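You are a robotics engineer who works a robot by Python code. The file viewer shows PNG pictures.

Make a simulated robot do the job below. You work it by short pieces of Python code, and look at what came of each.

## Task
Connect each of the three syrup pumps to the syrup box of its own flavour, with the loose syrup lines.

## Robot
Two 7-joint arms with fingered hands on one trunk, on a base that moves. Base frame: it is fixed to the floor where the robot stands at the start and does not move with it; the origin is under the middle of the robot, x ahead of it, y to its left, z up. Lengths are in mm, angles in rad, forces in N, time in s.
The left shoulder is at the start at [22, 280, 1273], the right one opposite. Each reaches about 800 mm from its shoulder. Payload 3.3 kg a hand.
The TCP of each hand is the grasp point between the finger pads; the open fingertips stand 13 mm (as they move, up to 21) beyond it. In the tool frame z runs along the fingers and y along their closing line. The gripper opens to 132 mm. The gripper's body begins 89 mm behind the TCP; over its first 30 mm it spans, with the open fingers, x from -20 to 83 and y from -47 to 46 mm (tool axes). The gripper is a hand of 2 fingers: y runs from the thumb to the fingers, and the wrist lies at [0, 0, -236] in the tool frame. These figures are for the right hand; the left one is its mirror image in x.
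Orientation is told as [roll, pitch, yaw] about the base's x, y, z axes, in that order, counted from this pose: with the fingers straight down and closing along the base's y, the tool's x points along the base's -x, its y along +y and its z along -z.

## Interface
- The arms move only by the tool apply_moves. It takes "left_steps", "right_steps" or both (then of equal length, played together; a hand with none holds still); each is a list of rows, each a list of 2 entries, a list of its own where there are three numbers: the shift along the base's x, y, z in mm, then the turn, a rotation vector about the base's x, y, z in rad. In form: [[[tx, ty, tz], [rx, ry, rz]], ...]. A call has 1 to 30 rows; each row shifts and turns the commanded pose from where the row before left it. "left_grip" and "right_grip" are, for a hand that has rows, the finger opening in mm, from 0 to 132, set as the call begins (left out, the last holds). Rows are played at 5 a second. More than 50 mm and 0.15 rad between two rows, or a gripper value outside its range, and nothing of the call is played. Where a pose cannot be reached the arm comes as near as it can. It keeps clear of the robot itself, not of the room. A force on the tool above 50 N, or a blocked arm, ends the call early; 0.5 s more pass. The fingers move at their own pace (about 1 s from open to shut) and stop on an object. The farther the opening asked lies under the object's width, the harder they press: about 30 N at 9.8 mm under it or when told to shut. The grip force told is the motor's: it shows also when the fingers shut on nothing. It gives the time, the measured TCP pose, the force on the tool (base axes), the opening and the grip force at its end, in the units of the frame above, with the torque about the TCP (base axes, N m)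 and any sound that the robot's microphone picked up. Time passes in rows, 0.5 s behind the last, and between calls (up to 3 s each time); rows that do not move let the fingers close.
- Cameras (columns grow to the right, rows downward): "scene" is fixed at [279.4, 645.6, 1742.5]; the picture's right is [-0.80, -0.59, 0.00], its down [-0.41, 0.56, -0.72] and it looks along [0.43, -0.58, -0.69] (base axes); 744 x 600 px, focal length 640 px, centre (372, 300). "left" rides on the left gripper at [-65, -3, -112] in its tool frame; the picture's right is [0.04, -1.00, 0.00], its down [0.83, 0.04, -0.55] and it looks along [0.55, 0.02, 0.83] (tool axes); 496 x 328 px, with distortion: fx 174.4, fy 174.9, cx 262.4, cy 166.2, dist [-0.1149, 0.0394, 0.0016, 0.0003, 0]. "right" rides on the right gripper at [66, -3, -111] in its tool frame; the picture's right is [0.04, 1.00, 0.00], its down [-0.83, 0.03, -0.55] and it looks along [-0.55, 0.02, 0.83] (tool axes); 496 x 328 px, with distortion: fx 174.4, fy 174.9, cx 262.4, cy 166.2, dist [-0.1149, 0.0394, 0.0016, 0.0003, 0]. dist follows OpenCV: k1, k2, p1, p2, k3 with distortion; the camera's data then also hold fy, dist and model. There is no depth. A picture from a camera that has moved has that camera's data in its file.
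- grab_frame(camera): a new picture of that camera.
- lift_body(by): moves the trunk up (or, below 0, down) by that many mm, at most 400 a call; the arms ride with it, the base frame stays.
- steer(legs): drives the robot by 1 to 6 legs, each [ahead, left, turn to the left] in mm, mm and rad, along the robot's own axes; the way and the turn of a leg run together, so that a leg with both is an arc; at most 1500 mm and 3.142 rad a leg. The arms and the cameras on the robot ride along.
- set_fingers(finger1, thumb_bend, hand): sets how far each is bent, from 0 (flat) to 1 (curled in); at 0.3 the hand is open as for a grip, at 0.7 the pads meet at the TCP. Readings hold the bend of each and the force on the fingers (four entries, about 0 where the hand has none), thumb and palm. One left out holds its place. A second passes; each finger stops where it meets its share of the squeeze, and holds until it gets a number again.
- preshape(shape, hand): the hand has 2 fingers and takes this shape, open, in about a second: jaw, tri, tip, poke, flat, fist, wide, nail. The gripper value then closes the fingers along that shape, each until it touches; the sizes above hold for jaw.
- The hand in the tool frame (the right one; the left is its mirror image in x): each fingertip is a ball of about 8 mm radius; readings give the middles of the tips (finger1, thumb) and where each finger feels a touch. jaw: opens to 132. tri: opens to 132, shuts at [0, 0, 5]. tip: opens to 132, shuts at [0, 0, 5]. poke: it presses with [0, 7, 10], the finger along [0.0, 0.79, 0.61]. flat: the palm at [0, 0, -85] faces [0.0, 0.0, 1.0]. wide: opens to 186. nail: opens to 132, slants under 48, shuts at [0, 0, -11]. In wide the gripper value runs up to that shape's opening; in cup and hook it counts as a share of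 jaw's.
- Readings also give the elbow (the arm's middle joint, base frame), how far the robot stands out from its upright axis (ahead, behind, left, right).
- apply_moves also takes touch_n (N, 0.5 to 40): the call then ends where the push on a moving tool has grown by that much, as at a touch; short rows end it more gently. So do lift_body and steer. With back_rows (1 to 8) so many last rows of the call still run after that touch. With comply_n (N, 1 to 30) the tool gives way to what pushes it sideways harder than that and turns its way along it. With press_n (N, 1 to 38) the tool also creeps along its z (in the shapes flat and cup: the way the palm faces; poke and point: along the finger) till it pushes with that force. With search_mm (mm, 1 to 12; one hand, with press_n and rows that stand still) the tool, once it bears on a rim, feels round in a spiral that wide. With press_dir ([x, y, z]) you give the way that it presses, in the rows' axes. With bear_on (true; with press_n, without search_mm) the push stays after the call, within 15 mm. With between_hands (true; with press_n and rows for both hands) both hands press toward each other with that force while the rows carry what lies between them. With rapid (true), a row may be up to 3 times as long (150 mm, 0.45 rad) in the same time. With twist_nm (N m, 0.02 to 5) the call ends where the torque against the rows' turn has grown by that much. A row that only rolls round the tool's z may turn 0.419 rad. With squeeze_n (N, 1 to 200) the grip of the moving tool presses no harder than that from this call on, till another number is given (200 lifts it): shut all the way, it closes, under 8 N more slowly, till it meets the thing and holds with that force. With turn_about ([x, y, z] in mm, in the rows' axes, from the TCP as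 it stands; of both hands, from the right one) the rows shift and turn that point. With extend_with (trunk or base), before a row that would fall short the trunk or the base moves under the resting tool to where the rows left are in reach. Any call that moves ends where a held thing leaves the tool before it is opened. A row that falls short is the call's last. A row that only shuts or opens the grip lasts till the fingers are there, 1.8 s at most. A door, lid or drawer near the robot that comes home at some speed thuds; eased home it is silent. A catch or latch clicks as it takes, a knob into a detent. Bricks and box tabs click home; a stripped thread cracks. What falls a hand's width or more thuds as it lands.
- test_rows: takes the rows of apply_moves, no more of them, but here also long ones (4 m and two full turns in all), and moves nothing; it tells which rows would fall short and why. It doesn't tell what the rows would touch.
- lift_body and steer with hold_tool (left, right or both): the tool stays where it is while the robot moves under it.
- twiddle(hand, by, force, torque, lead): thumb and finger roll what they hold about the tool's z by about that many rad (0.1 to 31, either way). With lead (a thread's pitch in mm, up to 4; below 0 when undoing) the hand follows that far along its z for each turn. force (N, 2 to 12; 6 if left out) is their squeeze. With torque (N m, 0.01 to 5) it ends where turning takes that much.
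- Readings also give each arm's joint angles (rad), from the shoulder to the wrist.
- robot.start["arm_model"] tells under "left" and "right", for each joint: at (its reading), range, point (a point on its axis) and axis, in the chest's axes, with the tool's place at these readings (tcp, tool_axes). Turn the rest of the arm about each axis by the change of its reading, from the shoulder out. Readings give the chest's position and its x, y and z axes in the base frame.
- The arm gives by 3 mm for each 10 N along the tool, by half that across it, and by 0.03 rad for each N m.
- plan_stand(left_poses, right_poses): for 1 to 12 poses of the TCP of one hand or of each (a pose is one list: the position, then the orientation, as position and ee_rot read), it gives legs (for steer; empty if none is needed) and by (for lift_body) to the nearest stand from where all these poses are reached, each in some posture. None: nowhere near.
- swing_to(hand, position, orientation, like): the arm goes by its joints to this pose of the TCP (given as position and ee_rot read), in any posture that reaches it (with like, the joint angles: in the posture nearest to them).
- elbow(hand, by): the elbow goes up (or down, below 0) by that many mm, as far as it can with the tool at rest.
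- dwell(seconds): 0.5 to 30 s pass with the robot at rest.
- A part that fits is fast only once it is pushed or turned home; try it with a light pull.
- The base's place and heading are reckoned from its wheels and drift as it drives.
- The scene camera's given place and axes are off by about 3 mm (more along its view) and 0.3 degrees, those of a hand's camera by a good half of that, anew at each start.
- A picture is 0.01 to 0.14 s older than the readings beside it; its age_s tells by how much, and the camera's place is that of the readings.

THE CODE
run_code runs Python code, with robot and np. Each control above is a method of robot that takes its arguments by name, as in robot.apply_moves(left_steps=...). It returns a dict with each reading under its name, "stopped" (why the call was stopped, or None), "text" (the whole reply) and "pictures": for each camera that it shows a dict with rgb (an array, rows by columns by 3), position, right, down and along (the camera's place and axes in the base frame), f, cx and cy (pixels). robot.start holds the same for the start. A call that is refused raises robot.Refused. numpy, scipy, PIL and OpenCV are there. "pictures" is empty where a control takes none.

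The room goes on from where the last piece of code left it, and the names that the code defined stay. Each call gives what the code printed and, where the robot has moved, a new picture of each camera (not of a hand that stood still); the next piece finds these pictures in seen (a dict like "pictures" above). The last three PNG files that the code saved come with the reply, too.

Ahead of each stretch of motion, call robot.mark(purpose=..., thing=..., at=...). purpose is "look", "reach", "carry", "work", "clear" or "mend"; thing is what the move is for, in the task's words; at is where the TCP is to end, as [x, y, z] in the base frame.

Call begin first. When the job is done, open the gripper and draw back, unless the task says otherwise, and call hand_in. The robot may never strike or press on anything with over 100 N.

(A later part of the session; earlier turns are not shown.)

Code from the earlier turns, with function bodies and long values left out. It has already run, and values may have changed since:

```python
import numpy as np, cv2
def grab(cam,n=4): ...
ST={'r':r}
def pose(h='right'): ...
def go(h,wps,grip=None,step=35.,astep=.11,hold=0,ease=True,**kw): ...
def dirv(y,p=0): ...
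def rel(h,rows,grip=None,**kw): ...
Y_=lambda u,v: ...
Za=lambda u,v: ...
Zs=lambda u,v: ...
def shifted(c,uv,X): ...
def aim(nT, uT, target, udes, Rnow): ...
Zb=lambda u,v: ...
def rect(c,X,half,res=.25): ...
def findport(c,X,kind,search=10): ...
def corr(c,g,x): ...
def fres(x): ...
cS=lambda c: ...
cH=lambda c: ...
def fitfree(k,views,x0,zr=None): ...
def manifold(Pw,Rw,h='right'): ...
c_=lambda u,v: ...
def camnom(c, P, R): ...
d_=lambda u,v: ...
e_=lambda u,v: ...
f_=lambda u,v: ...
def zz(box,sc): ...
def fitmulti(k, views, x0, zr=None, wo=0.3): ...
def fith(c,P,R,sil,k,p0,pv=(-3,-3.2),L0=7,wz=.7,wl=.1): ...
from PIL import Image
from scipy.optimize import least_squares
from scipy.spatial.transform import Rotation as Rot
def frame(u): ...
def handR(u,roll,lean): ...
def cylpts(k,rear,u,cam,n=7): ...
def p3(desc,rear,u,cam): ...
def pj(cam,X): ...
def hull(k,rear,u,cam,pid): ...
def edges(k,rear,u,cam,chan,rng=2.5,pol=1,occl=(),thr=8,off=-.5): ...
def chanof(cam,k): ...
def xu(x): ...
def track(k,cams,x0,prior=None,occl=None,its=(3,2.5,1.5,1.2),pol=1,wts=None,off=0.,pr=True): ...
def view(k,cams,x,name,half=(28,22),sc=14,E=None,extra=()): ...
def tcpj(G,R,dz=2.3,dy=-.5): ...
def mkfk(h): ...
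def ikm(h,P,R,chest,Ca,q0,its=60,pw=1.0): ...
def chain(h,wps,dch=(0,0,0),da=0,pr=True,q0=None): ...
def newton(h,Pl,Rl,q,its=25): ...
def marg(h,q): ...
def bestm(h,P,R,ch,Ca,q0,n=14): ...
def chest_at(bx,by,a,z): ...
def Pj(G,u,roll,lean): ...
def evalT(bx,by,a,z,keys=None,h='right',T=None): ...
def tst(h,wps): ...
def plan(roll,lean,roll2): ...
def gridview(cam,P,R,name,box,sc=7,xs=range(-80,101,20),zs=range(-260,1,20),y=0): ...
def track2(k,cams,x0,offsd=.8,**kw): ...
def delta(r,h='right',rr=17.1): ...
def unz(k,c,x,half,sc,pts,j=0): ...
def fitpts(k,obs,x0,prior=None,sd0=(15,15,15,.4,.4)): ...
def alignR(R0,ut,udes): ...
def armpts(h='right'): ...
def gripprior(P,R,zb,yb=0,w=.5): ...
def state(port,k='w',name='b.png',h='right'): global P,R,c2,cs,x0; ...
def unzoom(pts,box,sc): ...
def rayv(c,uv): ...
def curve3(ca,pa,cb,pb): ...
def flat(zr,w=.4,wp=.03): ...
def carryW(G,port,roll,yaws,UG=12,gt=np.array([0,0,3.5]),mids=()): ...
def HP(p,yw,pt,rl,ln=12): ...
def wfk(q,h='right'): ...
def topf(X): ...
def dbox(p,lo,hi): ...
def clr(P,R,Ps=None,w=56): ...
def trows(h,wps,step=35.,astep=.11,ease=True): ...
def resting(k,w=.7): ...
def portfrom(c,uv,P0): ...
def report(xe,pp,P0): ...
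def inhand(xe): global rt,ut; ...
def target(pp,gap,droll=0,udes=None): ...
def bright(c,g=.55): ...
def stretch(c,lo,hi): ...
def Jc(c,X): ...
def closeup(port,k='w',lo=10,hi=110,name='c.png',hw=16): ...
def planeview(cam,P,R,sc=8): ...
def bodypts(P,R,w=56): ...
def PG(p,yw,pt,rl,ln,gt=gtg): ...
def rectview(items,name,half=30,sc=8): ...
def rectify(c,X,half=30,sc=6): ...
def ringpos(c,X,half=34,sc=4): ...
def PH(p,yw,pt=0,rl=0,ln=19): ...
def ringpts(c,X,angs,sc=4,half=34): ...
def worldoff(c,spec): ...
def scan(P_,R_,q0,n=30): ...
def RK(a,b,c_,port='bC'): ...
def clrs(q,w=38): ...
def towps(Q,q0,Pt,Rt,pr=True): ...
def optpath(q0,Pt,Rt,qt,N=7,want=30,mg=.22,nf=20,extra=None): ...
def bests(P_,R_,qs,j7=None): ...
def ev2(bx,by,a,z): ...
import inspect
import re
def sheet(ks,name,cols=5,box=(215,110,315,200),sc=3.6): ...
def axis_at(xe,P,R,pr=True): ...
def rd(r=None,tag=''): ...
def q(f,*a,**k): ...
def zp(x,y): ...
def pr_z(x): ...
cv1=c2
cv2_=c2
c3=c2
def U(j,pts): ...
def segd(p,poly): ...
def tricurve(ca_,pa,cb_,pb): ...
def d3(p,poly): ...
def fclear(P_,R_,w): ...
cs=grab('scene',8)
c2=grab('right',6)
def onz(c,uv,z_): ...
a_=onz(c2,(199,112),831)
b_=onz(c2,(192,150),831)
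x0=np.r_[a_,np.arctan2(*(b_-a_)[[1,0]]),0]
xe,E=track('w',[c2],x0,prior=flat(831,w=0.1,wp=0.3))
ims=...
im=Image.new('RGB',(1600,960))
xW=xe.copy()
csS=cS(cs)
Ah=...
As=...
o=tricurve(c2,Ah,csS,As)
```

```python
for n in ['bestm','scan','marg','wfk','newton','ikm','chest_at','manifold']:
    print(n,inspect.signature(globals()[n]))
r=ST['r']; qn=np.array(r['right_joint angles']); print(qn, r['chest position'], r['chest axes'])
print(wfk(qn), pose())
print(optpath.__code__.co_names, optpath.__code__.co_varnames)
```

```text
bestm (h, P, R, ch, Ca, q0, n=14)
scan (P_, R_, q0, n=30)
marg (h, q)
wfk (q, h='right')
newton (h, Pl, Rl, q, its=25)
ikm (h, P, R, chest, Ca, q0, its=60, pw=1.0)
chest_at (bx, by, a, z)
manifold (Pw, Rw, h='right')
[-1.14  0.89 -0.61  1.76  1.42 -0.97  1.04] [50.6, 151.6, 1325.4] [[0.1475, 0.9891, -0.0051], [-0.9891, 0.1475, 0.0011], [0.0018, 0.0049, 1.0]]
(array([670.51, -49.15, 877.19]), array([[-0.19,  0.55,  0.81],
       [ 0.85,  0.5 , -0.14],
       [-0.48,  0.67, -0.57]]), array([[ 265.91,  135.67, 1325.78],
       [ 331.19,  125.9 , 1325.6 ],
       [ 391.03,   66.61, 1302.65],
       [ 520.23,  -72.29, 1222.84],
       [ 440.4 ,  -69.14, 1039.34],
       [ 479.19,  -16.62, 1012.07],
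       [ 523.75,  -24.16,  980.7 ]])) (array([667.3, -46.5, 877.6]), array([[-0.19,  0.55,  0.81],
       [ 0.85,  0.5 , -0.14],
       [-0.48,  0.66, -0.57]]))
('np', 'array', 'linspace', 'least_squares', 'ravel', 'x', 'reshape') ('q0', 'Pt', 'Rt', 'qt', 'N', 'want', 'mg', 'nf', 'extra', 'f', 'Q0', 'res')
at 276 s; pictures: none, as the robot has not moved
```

```python
rear,u=xu(xW); G=rear+11.5*u
HY=-70
Pg,Rg=PG(G,HY,0,0,0)
PA,RA=PG(G-50*dirv(np.radians(HY),0)+[0,0,45],HY,0,0,6)
for nm,(P_,R_) in {'A':(PA,RA),'grip':(Pg,Rg),'lean30':PG(G+[0,0,4],HY,12,0,20)}.items():
    out=scan(P_,R_,qn,40)
    print(nm)
    try:
        for o in out: print('  ',o if not isinstance(o,(tuple,list)) else [np.round(x,2) for x in o])
    except Exception as e: print(out)
```

```text
-0.94  1.76 -4.72 -0.55  3.11]
   [ 4.07  2.29 -0.88  1.8  -4.9  -0.45  3.06]
   [ 4.25  2.19 -0.85  1.83 -5.08 -0.36  2.99]
   [ 4.45  2.09 -0.85  1.85 -5.26 -0.28  2.93]
   [ 4.66  2.01 -0.89  1.87 -5.42 -0.23  2.86]
   [ 4.89  1.94 -0.98  1.88 -5.56 -0.19  2.8 ]
   [ 5.12  1.89 -1.1   1.89 -5.68 -0.16  2.75]
   [ 5.36  1.86 -1.24  1.9  -5.78 -0.14  2.71]
grip
   [-10.39   1.57   8.19   1.51   0.63   0.04   2.68]
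   [-10.18   1.57   7.98   1.51   0.63   0.04   2.68]
   [-9.97  1.57  7.77  1.51  0.63  0.04  2.68]
   [-9.76  1.57  7.55  1.51  0.63  0.04  2.68]
   [-9.54  1.57  7.34  1.51  0.64  0.04  2.68]
   [-9.33  1.57  7.13  1.51  0.64  0.04  2.68]
   [-9.12  1.57  6.92  1.51  0.64  0.04  2.68]
   [-8.91  1.57  6.7   1.51  0.64  0.04  2.68]
   [-8.69  1.57  6.5   1.51  0.63  0.05  2.68]
   [-8.49  1.57  6.28  1.51  0.64  0.04  2.68]
   [-8.27  1.57  6.07  1.51  0.64  0.04  2.68]
   [-8.06  1.57  5.86  1.51  0.64  0.04  2.68]
   [-7.85  1.57  5.65  1.51  0.64  0.04  2.68]
   [-7.64  1.57  5.44  1.51  0.64  0.04  2.68]
   [-7.43  1.57  5.22  1.51  0.64  0.04  2.68]
   [-7.21  1.57  5.01  1.51  0.64  0.04  2.68]
   [-7.    1.57  4.8   1.51  0.64  0.04  2.68]
   [-6.79  1.57  4.59  1.51  0.64  0.04  2.68]
   [-6.58  1.57  4.37  1.51  0.64  0.04  2.68]
   [-6.37  1.57  4.16  1.51  0.64  0.04  2.68]
   [-6.15  1.57  3.95  1.51  0.64  0.04  2.68]
   [-5.94  1.57  3.74  1.51  0.64  0.04  2.68]
   [-5.73  1.57  3.53  1.51  0.64  0.04  2.68]
   [-5.51  1.57  3.32  1.51  0.63  0.05  2.68]
   [-5.3   1.57  3.1   1.51  0.63  0.04  2.68]
   [-5.09  1.57  2.89  1.51  0.63  0.04  2.68]
   [-4.88  1.57  2.68  1.51  0.63  0.04  2.68]
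   [-4.67  1.57  2.47  1.51  0.63  0.04  2.68]
   [-4.46  1.57  2.25  1.51  0.63  0.04  2.68]
   [-4.24  1.57  2.04  1.51  0.63  0.04  2.68]
   [-4.03  1.57  1.83  1.51  0.63  0.04  2.68]
   [-3.82  1.57  1.62  1.51  0.63  0.04  2.68]
   [-3.61  1.57  1.41  1.51  0.63  0.04  2.68]
   [-3.39  1.57  1.19  1.51  0.63  0.04  2.68]
   [-3.18  1.57  0.98  1.51  0.63  0.04  2.68]
   [-2.97  1.57  0.77  1.51  0.63  0.04  2.68]
   [-2.76  1.57  0.56  1.51  0.63  0.04  2.68]
   [-2.54  1.57  0.35  1.51  0.63  0.05  2.68]
   [-2.33  1.57  0.14  1.51  0.63  0.05  2.68]
   [-2.13  1.58 -0.07  1.51  0.64  0.04  2.68]
   [-1.92  1.57 -0.29  1.51  0.64  0.04  2.68]
   [-1.71  1.57 -0.5   1.51  0.64  0.04  2.68]
   [-1.49  1.57 -0.71  1.51  0.64  0.04  2.68]
   [-1.28  1.57 -0.92  1.51  0.63  0.04  2.68]
   [-1.07  1.57 -1.13  1.51  0.63  0.04  2.68]
   [-0.86  1.57 -1.34  1.51  0.63  0.04  2.68]
   [-0.65  1.57 -1.56  1.51  0.63  0.04  2.68]
   [-0.43  1.57 -1.77  1.51  0.63  0.04  2.68]
   [-0.22  1.57 -1.98  1.51  0.63  0.04  2.68]
   [-0.01  1.57 -2.19  1.51  0.63  0.04  2.68]
   [ 0.2   1.57 -2.4   1.51  0.63  0.04  2.68]
   [ 0.42  1.57 -2.62  1.51  0.63  0.04  2.68]
   [ 0.63  1.57 -2.83  1.51  0.63  0.04  2.68]
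   [ 0.84  1.57 -3.04  1.51  0.64  0.04  2.68]
   [ 1.05  1.57 -3.25  1.51  0.64  0.04  2.68]
   [ 1.26  1.57 -3.46  1.51  0.63  0.05  2.68]
   [ 1.48  1.57 -3.68  1.51  0.63  0.04  2.68]
   [ 1.69  1.57 -3.89  1.51  0.63  0.04  2.68]
   [ 1.9   1.57 -4.1   1.51  0.63  0.04  2.68]
   [ 2.11  1.57 -4.31  1.51  0.63  0.04  2.68]
   [ 2.32  1.57 -4.53  1.51  0.63  0.04  2.68]
   [ 2.54  1.57 -4.74  1.51  0.63  0.04  2.68]
   [ 2.75  1.57 -4.95  1.51  0.63  0.04  2.68]
   [ 2.96  1.57 -5.16  1.51  0.63  0.04  2.68]
   [ 3.17  1.57 -5.37  1.51  0.63  0.04  2.68]
   [ 3.39  1.57 -5.59  1.51  0.63  0.04  2.68]
   [ 3.6   1.57 -5.8   1.51  0.63  0.04  2.68]
   [ 3.81  1.57 -6.01  1.51  0.63  0.04  2.68]
   [ 4.02  1.57 -6.22  1.51  0.63  0.05  2.68]
   [ 4.23  1.57 -6.44  1.51  0.64  0.04  2.68]
   [ 4.44  1.57 -6.64  1.51  0.63  0.04  2.68]
   [ 4.66  1.57 -6.86  1.51  0.63  0.04  2.68]
   [ 4.87  1.57 -7.07  1.51  0.63  0.04  2.68]
   [ 5.08  1.57 -7.28  1.51  0.63  0.04  2.68]
   [ 5.29  1.57 -7.49  1.51  0.63  0.04  2.68]
   [ 5.5   1.57 -7.71  1.51  0.63  0.04  2.68]
   [ 5.72  1.57 -7.92  1.51  0.63  0.04  2.68]
   [ 5.93  1.57 -8.13  1.51  0.63  0.04  2.68]
   [ 6.14  1.57 -8.34  1.51  0.64  0.04  2.68]
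   [ 6.35  1.57 -8.55  1.51  0.64  0.04  2.68]
   [ 6.56  1.57 -8.77  1.51  0.64  0.04  2.68]
lean30
   [ 2.69  1.56  2.09  1.76 -0.6  -0.41 -3.46]
   [ 2.48  1.56  2.3   1.76 -0.6  -0.4  -3.46]
   [ 2.26  1.55  2.51  1.76 -0.59 -0.4  -3.45]
   [ 2.04  1.54  2.72  1.76 -0.58 -0.4  -3.45]
   [ 1.82  1.52  2.91  1.77 -0.56 -0.39 -3.43]
   [ 1.67  1.47  3.    1.77 -0.5  -0.38 -3.38]
   [ 1.52  1.32  2.97  1.78 -0.35 -0.34 -3.28]
   [ 1.41  1.17  2.89  1.79 -0.17 -0.32 -3.15]
   [ 1.31  1.01  2.8   1.79  0.01 -0.31 -3.03]
   [ 1.21  0.86  2.7   1.79  0.18 -0.32 -2.9 ]
   [ 1.1   0.72  2.59  1.78  0.36 -0.34 -2.78]
   [ 0.99  0.58  2.47  1.77  0.53 -0.38 -2.66]
   [ 0.87  0.46  2.35  1.75  0.69 -0.44 -2.54]
   [ 0.74  0.35  2.21  1.74  0.85 -0.5  -2.42]
   [ 0.61  0.26  2.07  1.72  0.99 -0.59 -2.3 ]
   [ 0.47  0.19  1.91  1.69  1.13 -0.68 -2.19]
   [ 0.33  0.14  1.75  1.67  1.26 -0.78 -2.08]
   [ 0.19  0.11  1.58  1.64  1.38 -0.9  -1.97]
   [ 0.04  0.11  1.41  1.62  1.48 -1.02 -1.86]
   [-0.1   0.12  1.23  1.59  1.58 -1.15 -1.76]
   [-0.23  0.16  1.06  1.56  1.67 -1.29 -1.65]
   [-0.36  0.21  0.89  1.54  1.74 -1.43 -1.52]
   [-0.45  0.25  0.78  1.55  1.72 -1.52 -1.37]
   [-0.51  0.24  0.72  1.59  1.58 -1.57 -1.16]
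   [-0.56  0.22  0.73  1.64  1.38 -1.58 -0.96]
   [-0.59  0.18  0.76  1.69  1.17 -1.58 -0.76]
   [-0.61  0.15  0.8   1.72  0.94 -1.57 -0.58]
   [-0.62  0.12  0.85  1.75  0.71 -1.57 -0.4 ]
   [-0.63  0.09  0.91  1.77  0.48 -1.57 -0.23]
   [-0.63  0.07  0.98  1.79  0.24 -1.57 -0.06]
   [-0.62  0.06  1.05  1.79  0.   -1.56  0.11]
   [-0.6   0.06  1.12  1.79 -0.24 -1.57  0.28]
   [-0.58  0.07  1.18  1.77 -0.47 -1.57  0.45]
   [-0.56  0.09  1.24  1.75 -0.71 -1.57  0.62]
   [-0.54  0.11  1.29  1.72 -0.94 -1.57  0.8 ]
   [-0.52  0.15  1.33  1.69 -1.17 -1.58  0.98]
   [-0.51  0.19  1.35  1.64 -1.38 -1.58  1.18]
   [-0.5   0.24  1.34  1.59 -1.58 -1.57  1.38]
   [-0.53  0.29  1.29  1.55 -1.71 -1.53  1.58]
   [-0.61  0.36  1.17  1.54 -1.74 -1.43  1.74]
   [-0.73  0.45  1.02  1.56 -1.67 -1.29  1.87]
   [-0.85  0.55  0.87  1.59 -1.58 -1.14  1.99]
   [-0.96  0.66  0.73  1.62 -1.47 -1.    2.1 ]
   [-1.07  0.79  0.61  1.65 -1.35 -0.87  2.21]
   [-1.17  0.93  0.49  1.67 -1.22 -0.75  2.33]
   [-1.27  1.08  0.38  1.7  -1.08 -0.65  2.45]
   [-1.38  1.24  0.28  1.72 -0.94 -0.55  2.57]
   [-1.5   1.4   0.21  1.74 -0.78 -0.48  2.69]
   [-1.62  1.49  0.22  1.75 -0.69 -0.44  2.75]
   [-1.8   1.53  0.35  1.76 -0.65 -0.42  2.79]
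   [-2.02  1.55  0.55  1.76 -0.63 -0.41  2.8 ]
   [-2.24  1.55  0.76  1.76 -0.62 -0.41  2.81]
   [-2.45  1.56  0.97  1.76 -0.62 -0.41  2.81]
   [-2.67  1.56  1.18  1.76 -0.61 -0.41  2.81]
   [-2.88  1.56  1.39  1.76 -0.61 -0.41  2.82]
   [-3.1   1.56  1.6   1.76 -0.61 -0.41  2.82]
   [-3.31  1.56  1.81  1.76 -0.6  -0.41  2.82]
   [-3.52  1.56  2.02  1.76 -0.6  -0.41  2.82]
   [-3.74  1.56  2.23  1.76 -0.6  -0.4   2.82]
   [-3.95  1.55  2.44  1.76 -0.6  -0.4   2.83]
   [-4.17  1.55  2.65  1.76 -0.59 -0.4   2.83]
   [-4.39  1.53  2.85  1.77 -0.57 -0.4   2.85]
   [-4.59  1.48  2.98  1.77 -0.51 -0.38  2.89]
   [-4.73  1.37  2.99  1.78 -0.4  -0.35  2.97]
   [-4.84  1.21  2.92  1.79 -0.22 -0.33  3.09]
   [-4.94  1.06  2.83  1.79 -0.05 -0.31  3.22]
   [-5.04  0.91  2.73  1.79  0.13 -0.32  3.34]
   [-5.15  0.76  2.62  1.78  0.3  -0.34  3.47]
   [-5.26  0.62  2.51  1.77  0.47 -0.37  3.59]
   [-5.38  0.5   2.39  1.76  0.64 -0.42  3.71]
   [-5.5   0.39  2.25  1.74  0.8  -0.48  3.83]
   [-5.63  0.29  2.11  1.72  0.95 -0.56  3.95]
   [-5.77  0.21  1.96  1.7   1.09 -0.65  4.06]
   [-5.91  0.15  1.8   1.68  1.22 -0.75  4.17]
   [-6.05  0.12  1.63  1.65  1.34 -0.86  4.28]
   [-6.2   0.1   1.46  1.62  1.45 -0.98  4.39]
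   [-6.34  0.11  1.29  1.6   1.55 -1.11  4.49]
   [-6.47  0.15  1.11  1.57  1.65 -1.25  4.6 ]
   [-6.6   0.19  0.94  1.55  1.72 -1.39  4.72]
   [-6.72  0.24  0.79  1.55  1.73 -1.51  4.88]
   [-6.78  0.25  0.73  1.57  1.64 -1.56  5.05]
at 276 s; pictures: none, as the robot has not moved
```

```python
RNG=np.array(robot.start['arm_model']['right']['range'])
def ikfix(P_,R_,j,val,seed):
    def f(z):
        q_=np.insert(z,j,val); p,Rm,_=wfk(q_)
        return np.r_[(p-P_)/200,Rot.from_matrix(Rm@R_.T).as_rotvec()]
    lo=np.delete(RNG[:,0],j); hi=np.delete(RNG[:,1],j)
    z0=np.clip(np.delete(seed,j),lo+1e-3,hi-1e-3)
    s=least_squares(f,z0,bounds=(lo,hi),max_nfev=60)
    return (np.insert(s.x,j,val) if np.linalg.norm(s.fun)<2e-3 else None)
def postures(P_,R_,vals=(-1.1,-0.8,-0.4,0,0.4),seeds=None):
    out=[]
    seeds=seeds or [np.array([-1.1,0.9,-0.6,1.7,1.4,-0.9,1.2]),np.array([0,1.65,-1.8,1.8,0,-0.4,2.7]),np.array([-0.7,1.2,-1.0,1.6,0.9,-0.2,2.3]),np.array([-0.5,2.0,-1.0,1.6,-0.3,0.1,2.9])]
    for v in vals:
        for sd in seeds:
            q_=ikfix(P_,R_,0,v,sd)
            if q_ is not None and not any(np.abs(q_-o).max()<0.05 for o in out): out.append(q_)
    return out
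for nm,(P_,R_) in {'A':(PA,RA),'grip':(Pg,Rg),'lean32':PG(G+[0,0,4],HY,12,0,20)}.items():
    print(nm)
    for q_ in postures(P_,R_): print('  ',np.round(q_,2),'marg %.2f'%np.min(np.minimum(q_-RNG[:,0],RNG[:,1]-q_)),'elbow',np.round(wfk(q_)[2][3]))
```

```text
A
   [-1.1   1.89 -1.12  1.9   0.57 -0.16  2.74] marg 0.05 elbow [ 622.  148. 1344.]
   [-0.8   1.85 -1.3   1.9   0.45 -0.14  2.69] marg 0.31 elbow [ 622.  128. 1358.]
   [-0.4   1.84 -1.56  1.91  0.3  -0.12  2.63] marg 0.37 elbow [ 619.  103. 1370.]
   [ 0.    1.85 -1.83  1.91  0.16 -0.11  2.57] marg 0.44 elbow [ 614.   77. 1379.]
   [ 0.4   1.9  -2.07  1.91 -0.   -0.11  2.49] marg 0.49 elbow [ 606.   45. 1385.]
grip
   [-1.1   1.57 -1.09  1.52  0.62  0.04  2.68] marg 0.05 elbow [ 617.   68. 1302.]
   [-0.8   1.57 -1.39  1.52  0.62  0.04  2.68] marg 0.33 elbow [ 617.   67. 1303.]
   [-0.4   1.57 -1.79  1.52  0.62  0.04  2.68] marg 0.33 elbow [ 617.   67. 1303.]
   [ 0.    1.57 -2.18  1.52  0.62  0.04  2.67] marg 0.33 elbow [ 617.   67. 1303.]
lean32
   [-1.1   0.86  0.54  1.66 -1.3  -0.82  2.28] marg 0.05 elbow [ 537.  -55. 1223.]
   [-1.1   1.58 -0.4   1.76 -0.61 -0.4   2.83] marg 0.05 elbow [ 620.   88. 1299.]
   [-0.8   1.58 -0.69  1.76 -0.62 -0.41  2.83] marg 0.18 elbow [ 620.   87. 1298.]
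   [-0.4   1.58 -1.09  1.76 -0.62 -0.41  2.82] marg 0.18 elbow [ 620.   86. 1298.]
   [ 0.    1.58 -1.49  1.76 -0.62 -0.41  2.82] marg 0.18 elbow [ 620.   85. 1298.]
   [ 0.4   0.15  1.82  1.68  1.2  -0.73 -2.12] marg 0.27 elbow [ 417.  218. 1061.]
   [ 0.4   1.58 -1.88  1.76 -0.62 -0.41  2.82] marg 0.18 elbow [ 620.   85. 1298.]
at 276 s; pictures: none, as the robot has not moved
```

```python
HO3=np.array([(708,72,876),(709,45,879),(705,16,891),(705,1,894),(699,-27,892),(688,-52,893),(682,-67,891),(671,-82,905),(666,-82,929),(678,-86,950),(688,-84,972),(705,-88,996),(738,-93,1021)],float)
def hclear(P_,R_,w):
    return min(d3(p,HO3)-4.2-r_ for p,r_ in bodypts(P_,R_,w))
P,R=pose()
W1=PG(np.array([645,-28,893.]),-68,14,-32,10)
wps=[W1,(PA,RA)]
print(trows('right',wps)[:400])
print([round(hclear(P_,R_,28)) for P_,R_ in [(P,R)]+wps+[(Pg,Rg)]])
qA=np.array([-0.8,1.85,-1.3,1.9,0.45,-0.14,2.69])
for t in np.linspace(0,1,7):
    p,Rm,_=wfk(qn+(qA-qn)*t); print(np.round(p),np.round(Rm[:,2],2),round(hclear(p,Rm,28)))
```

```text
every row is in reach
[-1, 27, 34, -5]
[671. -49. 877.] [ 0.81 -0.14 -0.57] -5
[667.  23. 852.] [ 0.73  0.1  -0.67] 17
[649.  71. 834.] [ 0.58  0.26 -0.77] 34
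[627.  88. 824.] [ 0.4   0.31 -0.86] 55
[612.  76. 825.] [ 0.23  0.25 -0.94] 54
[612.  42. 843.] [ 0.11  0.1  -0.99] 45
[625.  -4. 880.] [ 0.04 -0.1  -0.99] 33
at 276 s; pictures: scene
```

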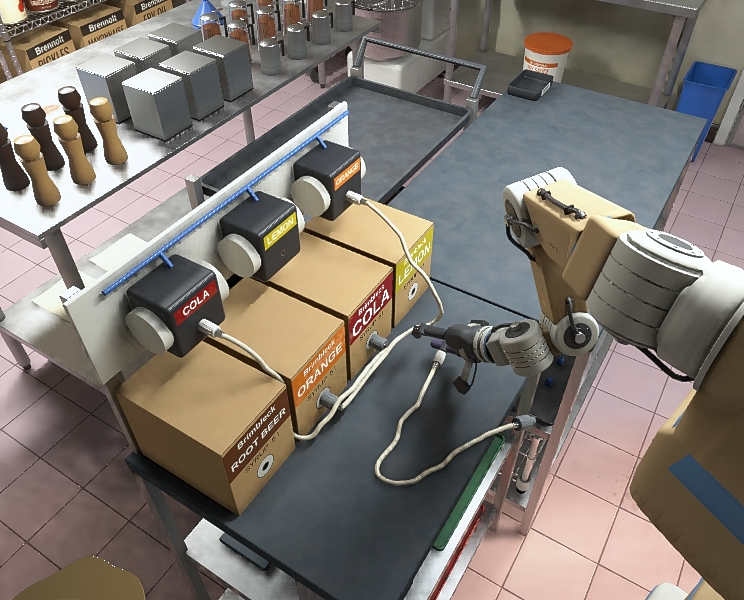

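```python
robot.mark(purpose='mend',thing='white plug of the lemon syrup line',at=[float(v) for v in Pg])
r=go('right',wps,grip=27)
c2=grab('right',6); cs=grab('scene'); P,R=pose()
view('w',[c2,cs],xW,'b.png',half=(30,28),sc=12)
```

```text
t 278.7 stopped: None
  position [624.9, -3.2, 880.9];  ee_rot [0.0, -0.103, -1.218];  contact_force [0.4, 0.3, -0.3];  wrist_torque [0.02, 0.02, 0.01];  width 27.1;  gripper_force 0.0;  fingertips [[-0.1, 21.0, 5.8], [-0.4, -22.1, 4.8]];  finger forces [0.0, 0.0, 0.0, 0.1, 0.0, 0.1];  bend [0.62, 0.62];  joint angles [-0.819, 1.843, -1.299, 1.885, 0.468, -0.129, 2.683];
at 279 s; pictures: scene, right, b.png
```

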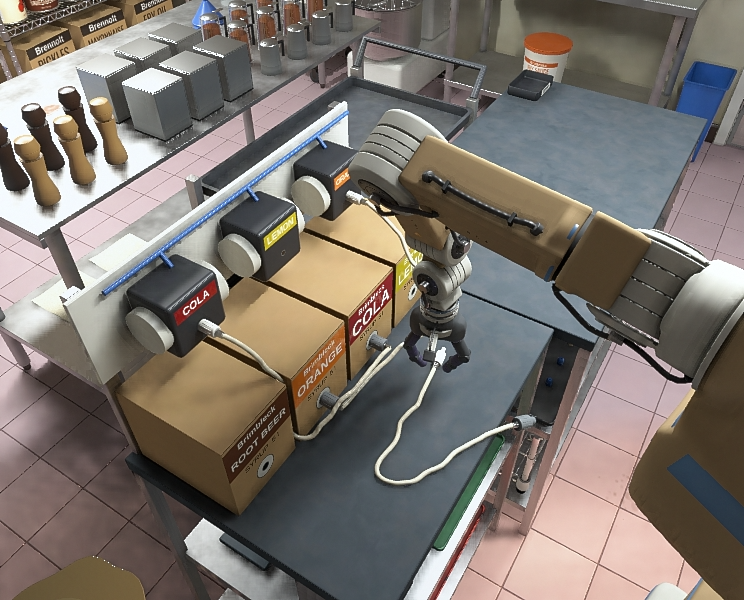

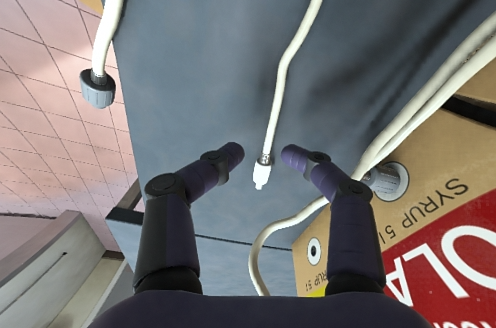

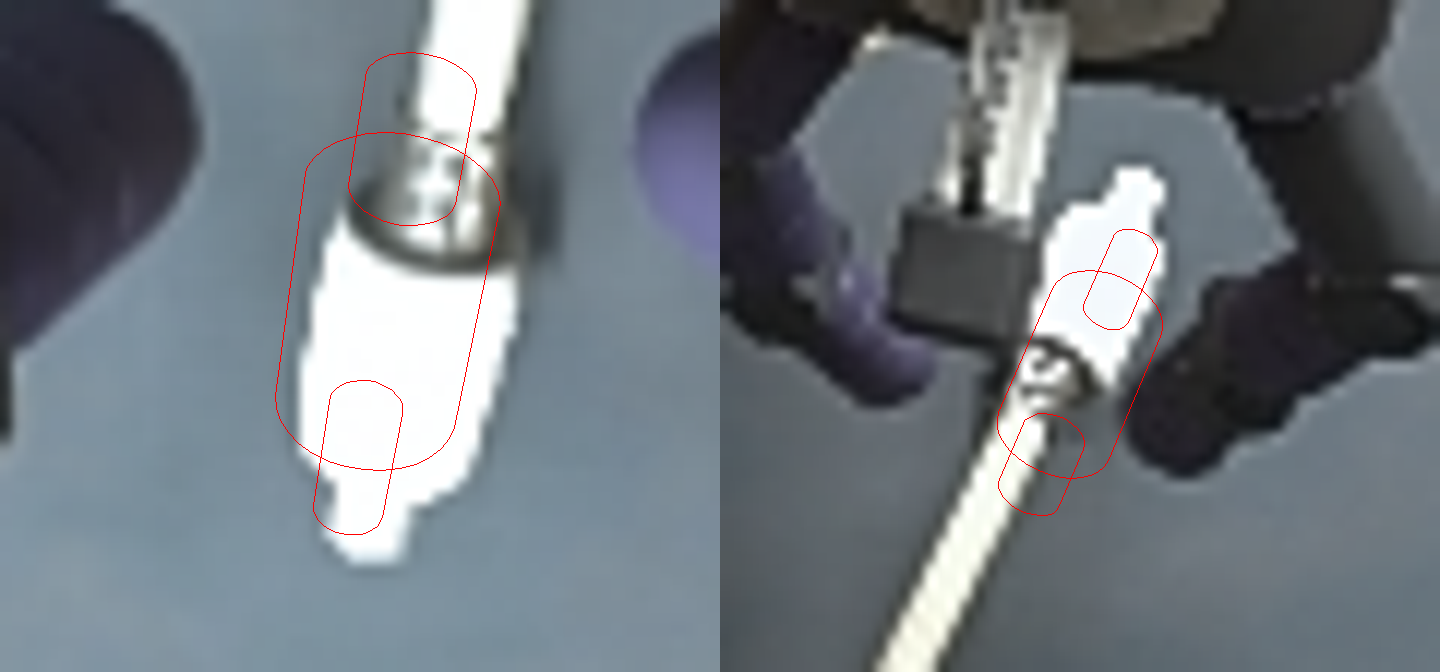

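```python
x0=xW+[4,-4,0,0,0]
xe,E=track('w',[c2],x0,prior=flat(831.3,w=1.0,wp=0.02),its=(4,3,2,1.2))
xW=xe.copy(); xW[4]=0
rear,u=xu(xW); G=rear+11.5*u; print(G)
HY=np.degrees(xW[3])+4
wps=[PG(G-30*u+[-3,0,17],HY,0,0,2),PG(G-10*u+[-1,0,7],HY,0,0,0),PG(G+[0,0,5.0],HY,0,0,0)]
print(trows('right',wps)[:100],[round(hclear(P_,R_,27)) for P_,R_ in wps])
view('w',[c2],xe,'a.png',half=(30,28),sc=12)
if abs(np.degrees(xe[3])+75)<5 and np.linalg.norm(xe[:2]-x0[:2])<5:
    r=go('right',wps,step=18)
    c2=grab('right',6); P,R=pose()
    xe,E=track('w',[c2],xW,prior=flat(831.3,w=0.3,wp=0.03)); axis_at(xe,P,R)
    view('w',[c2],xe,'b.png',half=(40,28),sc=14)
```

```text
rear [642.  -42.1 832.3] yaw,pitch [-76.5   0.2] sd [0.5  1.23 1.22] [0.4  0.96] n [30] rms 0.2
[644.66 -53.27 832.27]
every row is in reach [6, -8, -12]
t 280.3 stopped: None
  position [645.0, -53.7, 841.4];  ee_rot [0.0, 0.003, -1.263];  contact_force [-0.4, -0.5, -0.1];  wrist_torque [0.01, -0.01, 0.02];  width 27.1;  gripper_force 0.0;  fingertips [[-0.1, 21.0, 5.8], [-0.4, -22.1, 4.8]];  finger forces [0.0, 0.1, 0.0, 0.0, 0.0, 0.0];  bend [0.62, 0.62];  joint angles [-0.845, 1.571, -1.379, 1.494, 0.66, 0.059, 2.731];
rear [642.4 -42.5 831.6] yaw,pitch [-76.4  -1.2] sd [0.14 0.26 0.38] [0.26 0.8 ] n [36] rms 0.22
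u=11.1 axis in tool [ 0.31  0.12 10.06] ut [-1.   -0.07  0.02]
at 280 s; pictures: scene, right, a.png, b.png
```

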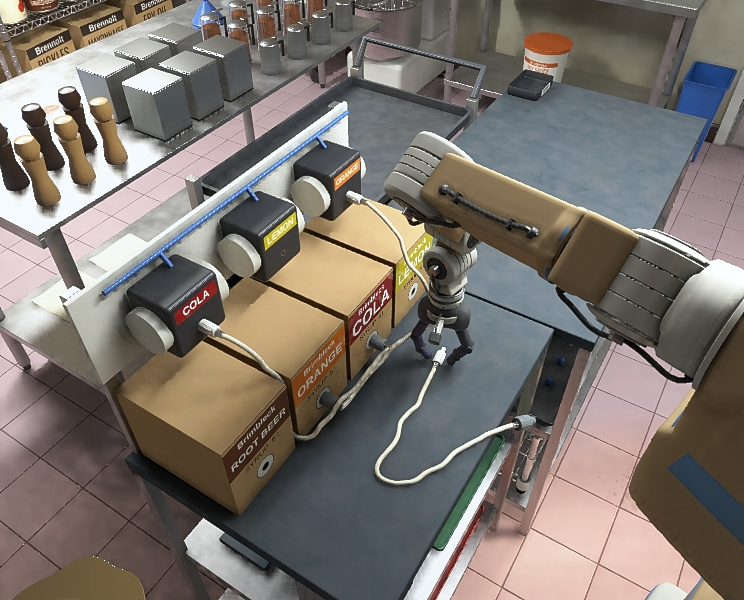

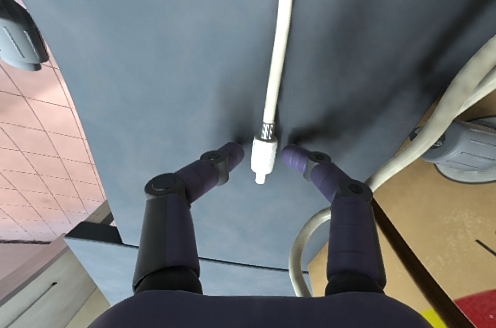

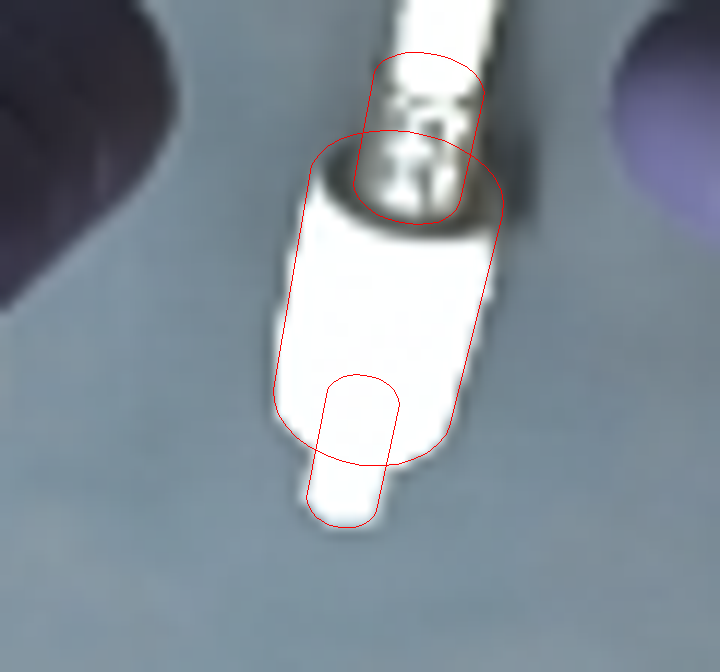

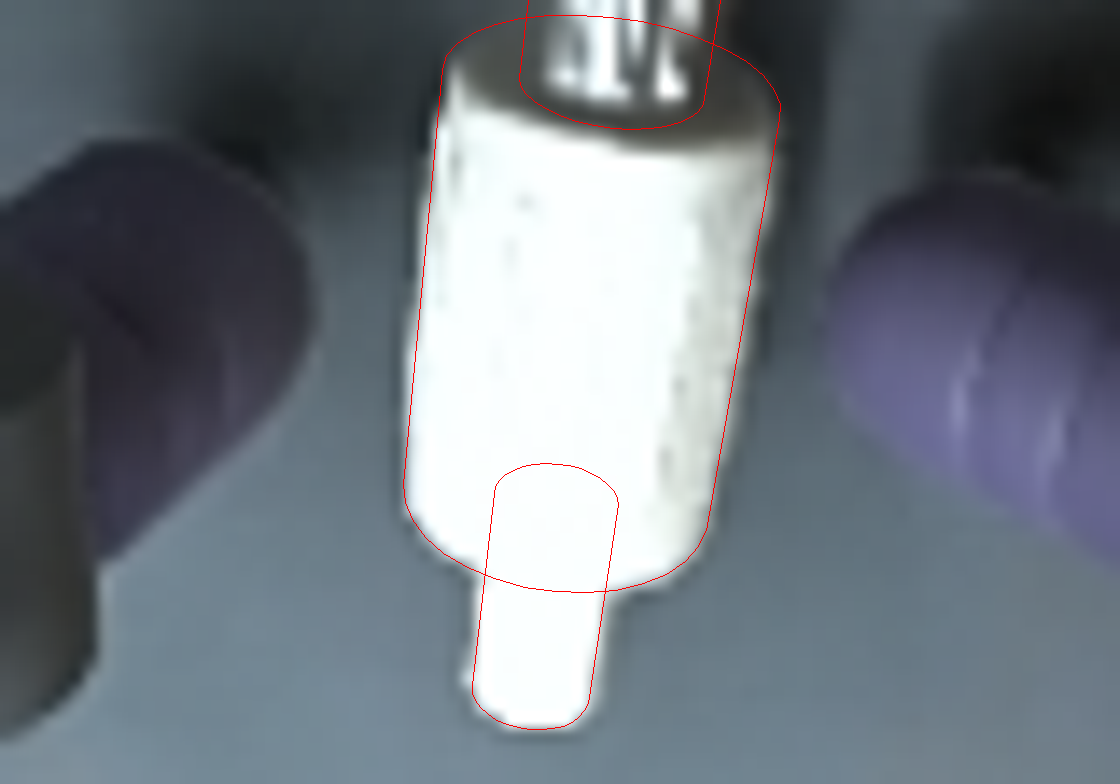

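```python
sh=R[:,1]*0.5; sh[2]=0
rows=[(list(sh/2+[0,0,-2.2]),[0,0,-0.025])]*2+[([0,0,-0.7],[0,0,0])]*7
q(rel,'right',rows,touch_n=1.8)
r=ST['r']; print(r['stopped'])
print({k_:r.get('right_'+k_) for k_ in ['position','ee_rot','width','fingertips','touch','finger forces','contact_force']})
c2=grab('right',6); P,R=pose()
xe,E=track('w',[c2],xe,prior=flat(831.5,w=0.2,wp=0.1)); axis_at(xe,P,R)
xe2,E=track('w',[c2],xe,prior=None); axis_at(xe2,P,R)
view('w',[c2],xe,'b.png',half=(40,28),sc=14)
```

```text
stopped in row 8 (right hand): the force on the tool changed by as much as was asked; the commanded pose now lies on the row's line, as far along as the tool got
{'position': [645.4, -53.8, 833.6], 'ee_rot': [-0.002, -0.001, -1.308], 'width': 27.1, 'fingertips': [[-0.1, 21.0, 5.8], [-0.4, -22.1, 4.8]], 'touch': [[-0.3, 21.0, 15.5], None], 'finger forces': [1.1, 0.0, 0.1, 0.0, 0.0, 0.0], 'contact_force': [0.4, -1.0, 1.2]}
rear [642.7 -41.7 831.8] yaw,pitch [-76.7  -1.5] sd [0.13 0.26 0.3 ] [0.27 0.79] n [34] rms 0.24
u=12.2 axis in tool [0.16 0.2  2.12] ut [-1.   -0.03  0.03]
rear [642.8 -42.  831.3] yaw,pitch [-76.7  -1.3] sd [0.2  0.44 0.93] [0.25 0.99] n [36] rms 0.24
u=11.9 axis in tool [0.18 0.23 2.58] ut [-1.   -0.03  0.02]
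at 282 s; pictures: scene, right, b.png
```

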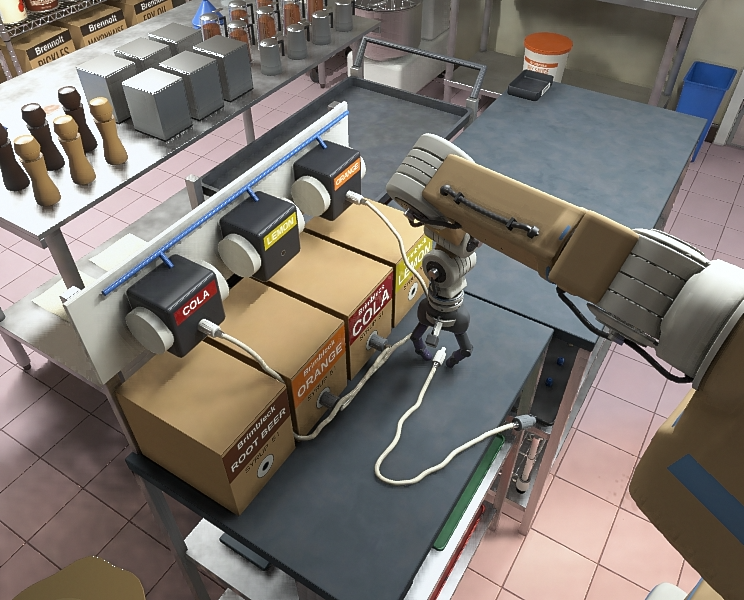

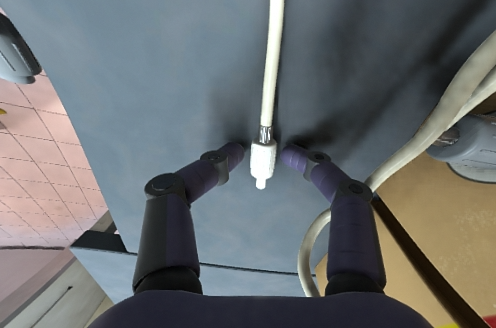

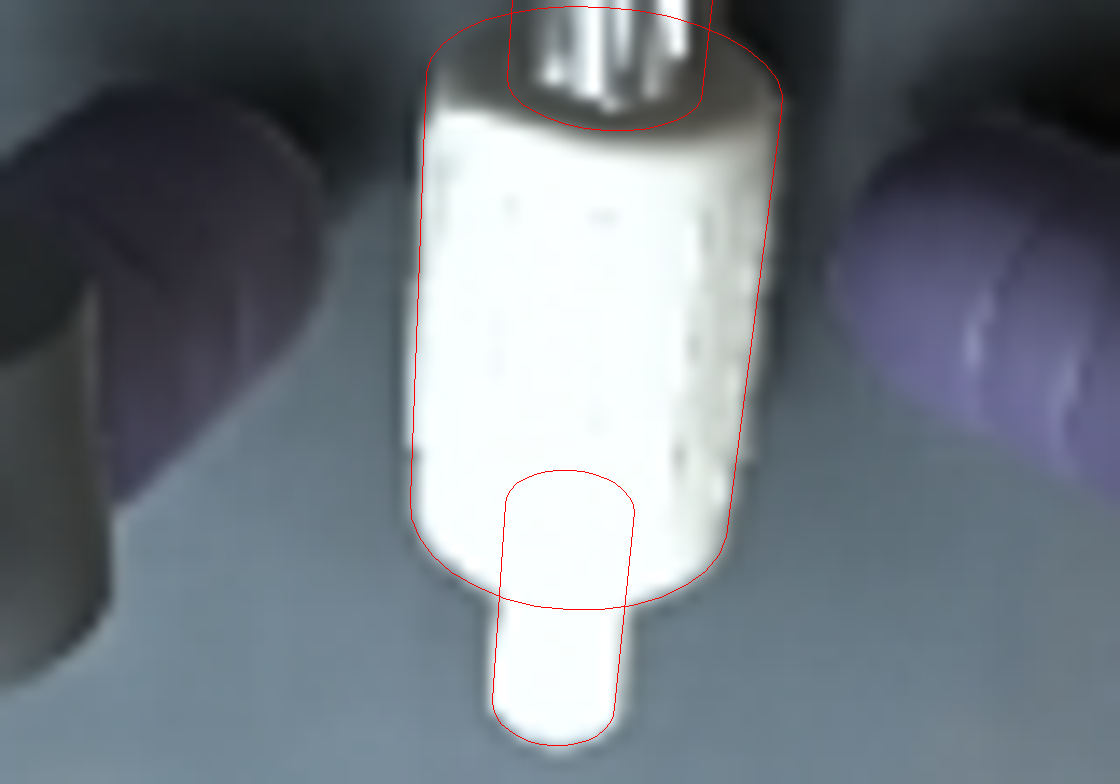

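```python
q(rel,'right',[([0,0,0],[0,0,0])],grip=0,squeeze_n=25)
rd(tag='closed')
for i in range(3):
    ST['r']=robot.dwell(seconds=0.5)
    rd(tag='hold%d'%i)
c2=grab('right',2); P,R=pose()
xe,E=track('w',[c2],xe,prior=flat(831.8,w=0.2,wp=0.1)); axis_at(xe,P,R)
view('w',[c2],xe,'b.png',half=(40,28),sc=14)
```

```text
closed t=283.4 P=[645.4, -53.7, 833.3] w=12.0 gf=25.1 ff=[20.0, 19.9] F=[-0.6, 0.5, 1.3] tips=[[-0.4, 15.3, 5.5], [0.1, -13.0, 3.5]] touch=[[0.0, 10.1, 5.0], [0.5, -8.5, 4.7]] delta (array([-1.3,  3.5]), array([1.1, 1.2]))
hold0 t=283.9 P=[645.4, -53.7, 833.3] w=12.0 gf=25.0 ff=[23.6, 23.3] F=[0.0, -0.2, 0.8] tips=[[-0.4, 15.3, 5.5], [0.1, -13.0, 3.5]] touch=[[-0.1, 10.1, 4.3], [-0.1, -8.2, 5.5]] delta (array([-3.1,  5.3]), array([ 0.8, -0.5]))
hold1 t=284.4 P=[645.4, -53.7, 833.3] w=12.0 gf=25.2 ff=[23.5, 23.3] F=[-1.4, -0.1, 1.6] tips=[[-0.4, 15.3, 5.5], [0.1, -13.0, 3.5]] touch=[[0.0, 9.9, 4.5], [0.3, -8.1, 5.2]] delta (array([-2.5,  4.5]), array([1. , 0.5]))
hold2 t=284.9 P=[645.4, -53.7, 833.3] w=12.0 gf=24.6 ff=[23.4, 23.4] F=[0.5, 0.7, -0.7] tips=[[-0.4, 15.3, 5.5], [0.1, -13.0, 3.5]] touch=[[-0.5, 9.8, 5.2], [-0.2, -7.7, 5.1]] delta (array([-0.8,  4. ]), array([-0.3, -0.7]))
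rear [642.9 -41.8 832. ] yaw,pitch [-75.9  -1.5] sd [0.17 0.23 0.35] [0.28 0.76] n [30] rms 0.26
u=12.0 axis in tool [0.15 0.48 1.6 ] ut [-1.   -0.02  0.03]
at 285 s; pictures: scene, right, b.png
```

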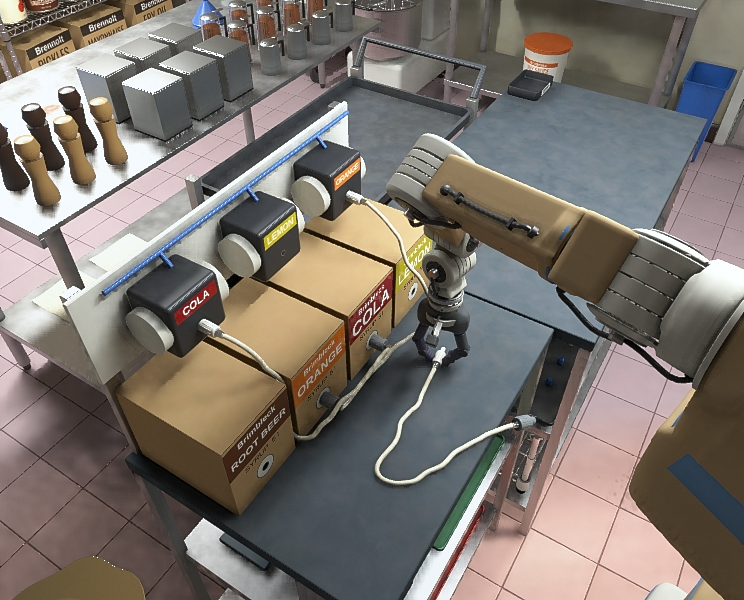

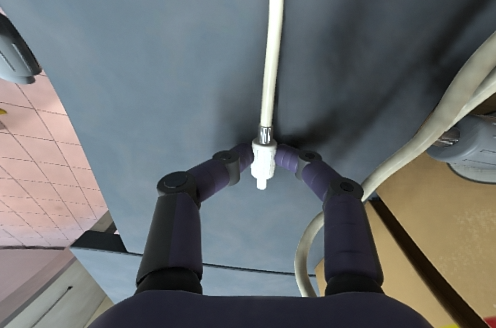

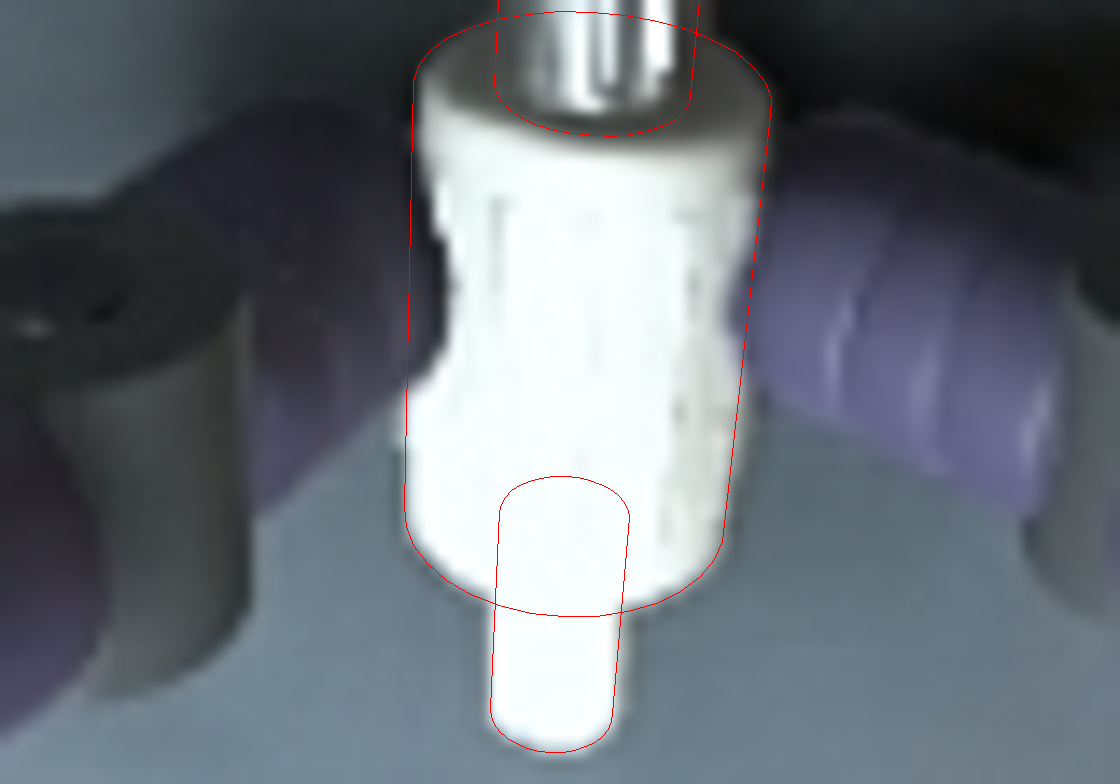

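```python
cNow=c2
ks=[k_ for k_,v_ in list(globals().items()) if isinstance(v_,dict) and 'rgb' in v_ and np.shape(v_['rgb'])[0]==328 and not re.match(r'R\d\d$',k_)]
print(ks)
sheet(ks[:20],'a.png',cols=5,box=(228,120,300,190),sc=5); 
if len(ks)>20: sheet(ks[20:40],'b.png',cols=5,box=(228,120,300,190),sc=5)
```

```text
['Rr', 'L0', 'CT', 'C21', 'C26', 'c42', 'c43', 'c44', 'c47', 'c48', 'c51', 'Lf', 'cr', 'cr_before', 'cr_after', 'cr1', 'ca', 'cb', 'c3', 'c4', 'c2', 'cl', 'c1', 'cg', 'c5', 'v_', 'cv1', 'cv2_', 'ca_', 'cb_', 'cNow']
at 285 s; pictures: a.png, b.png
```

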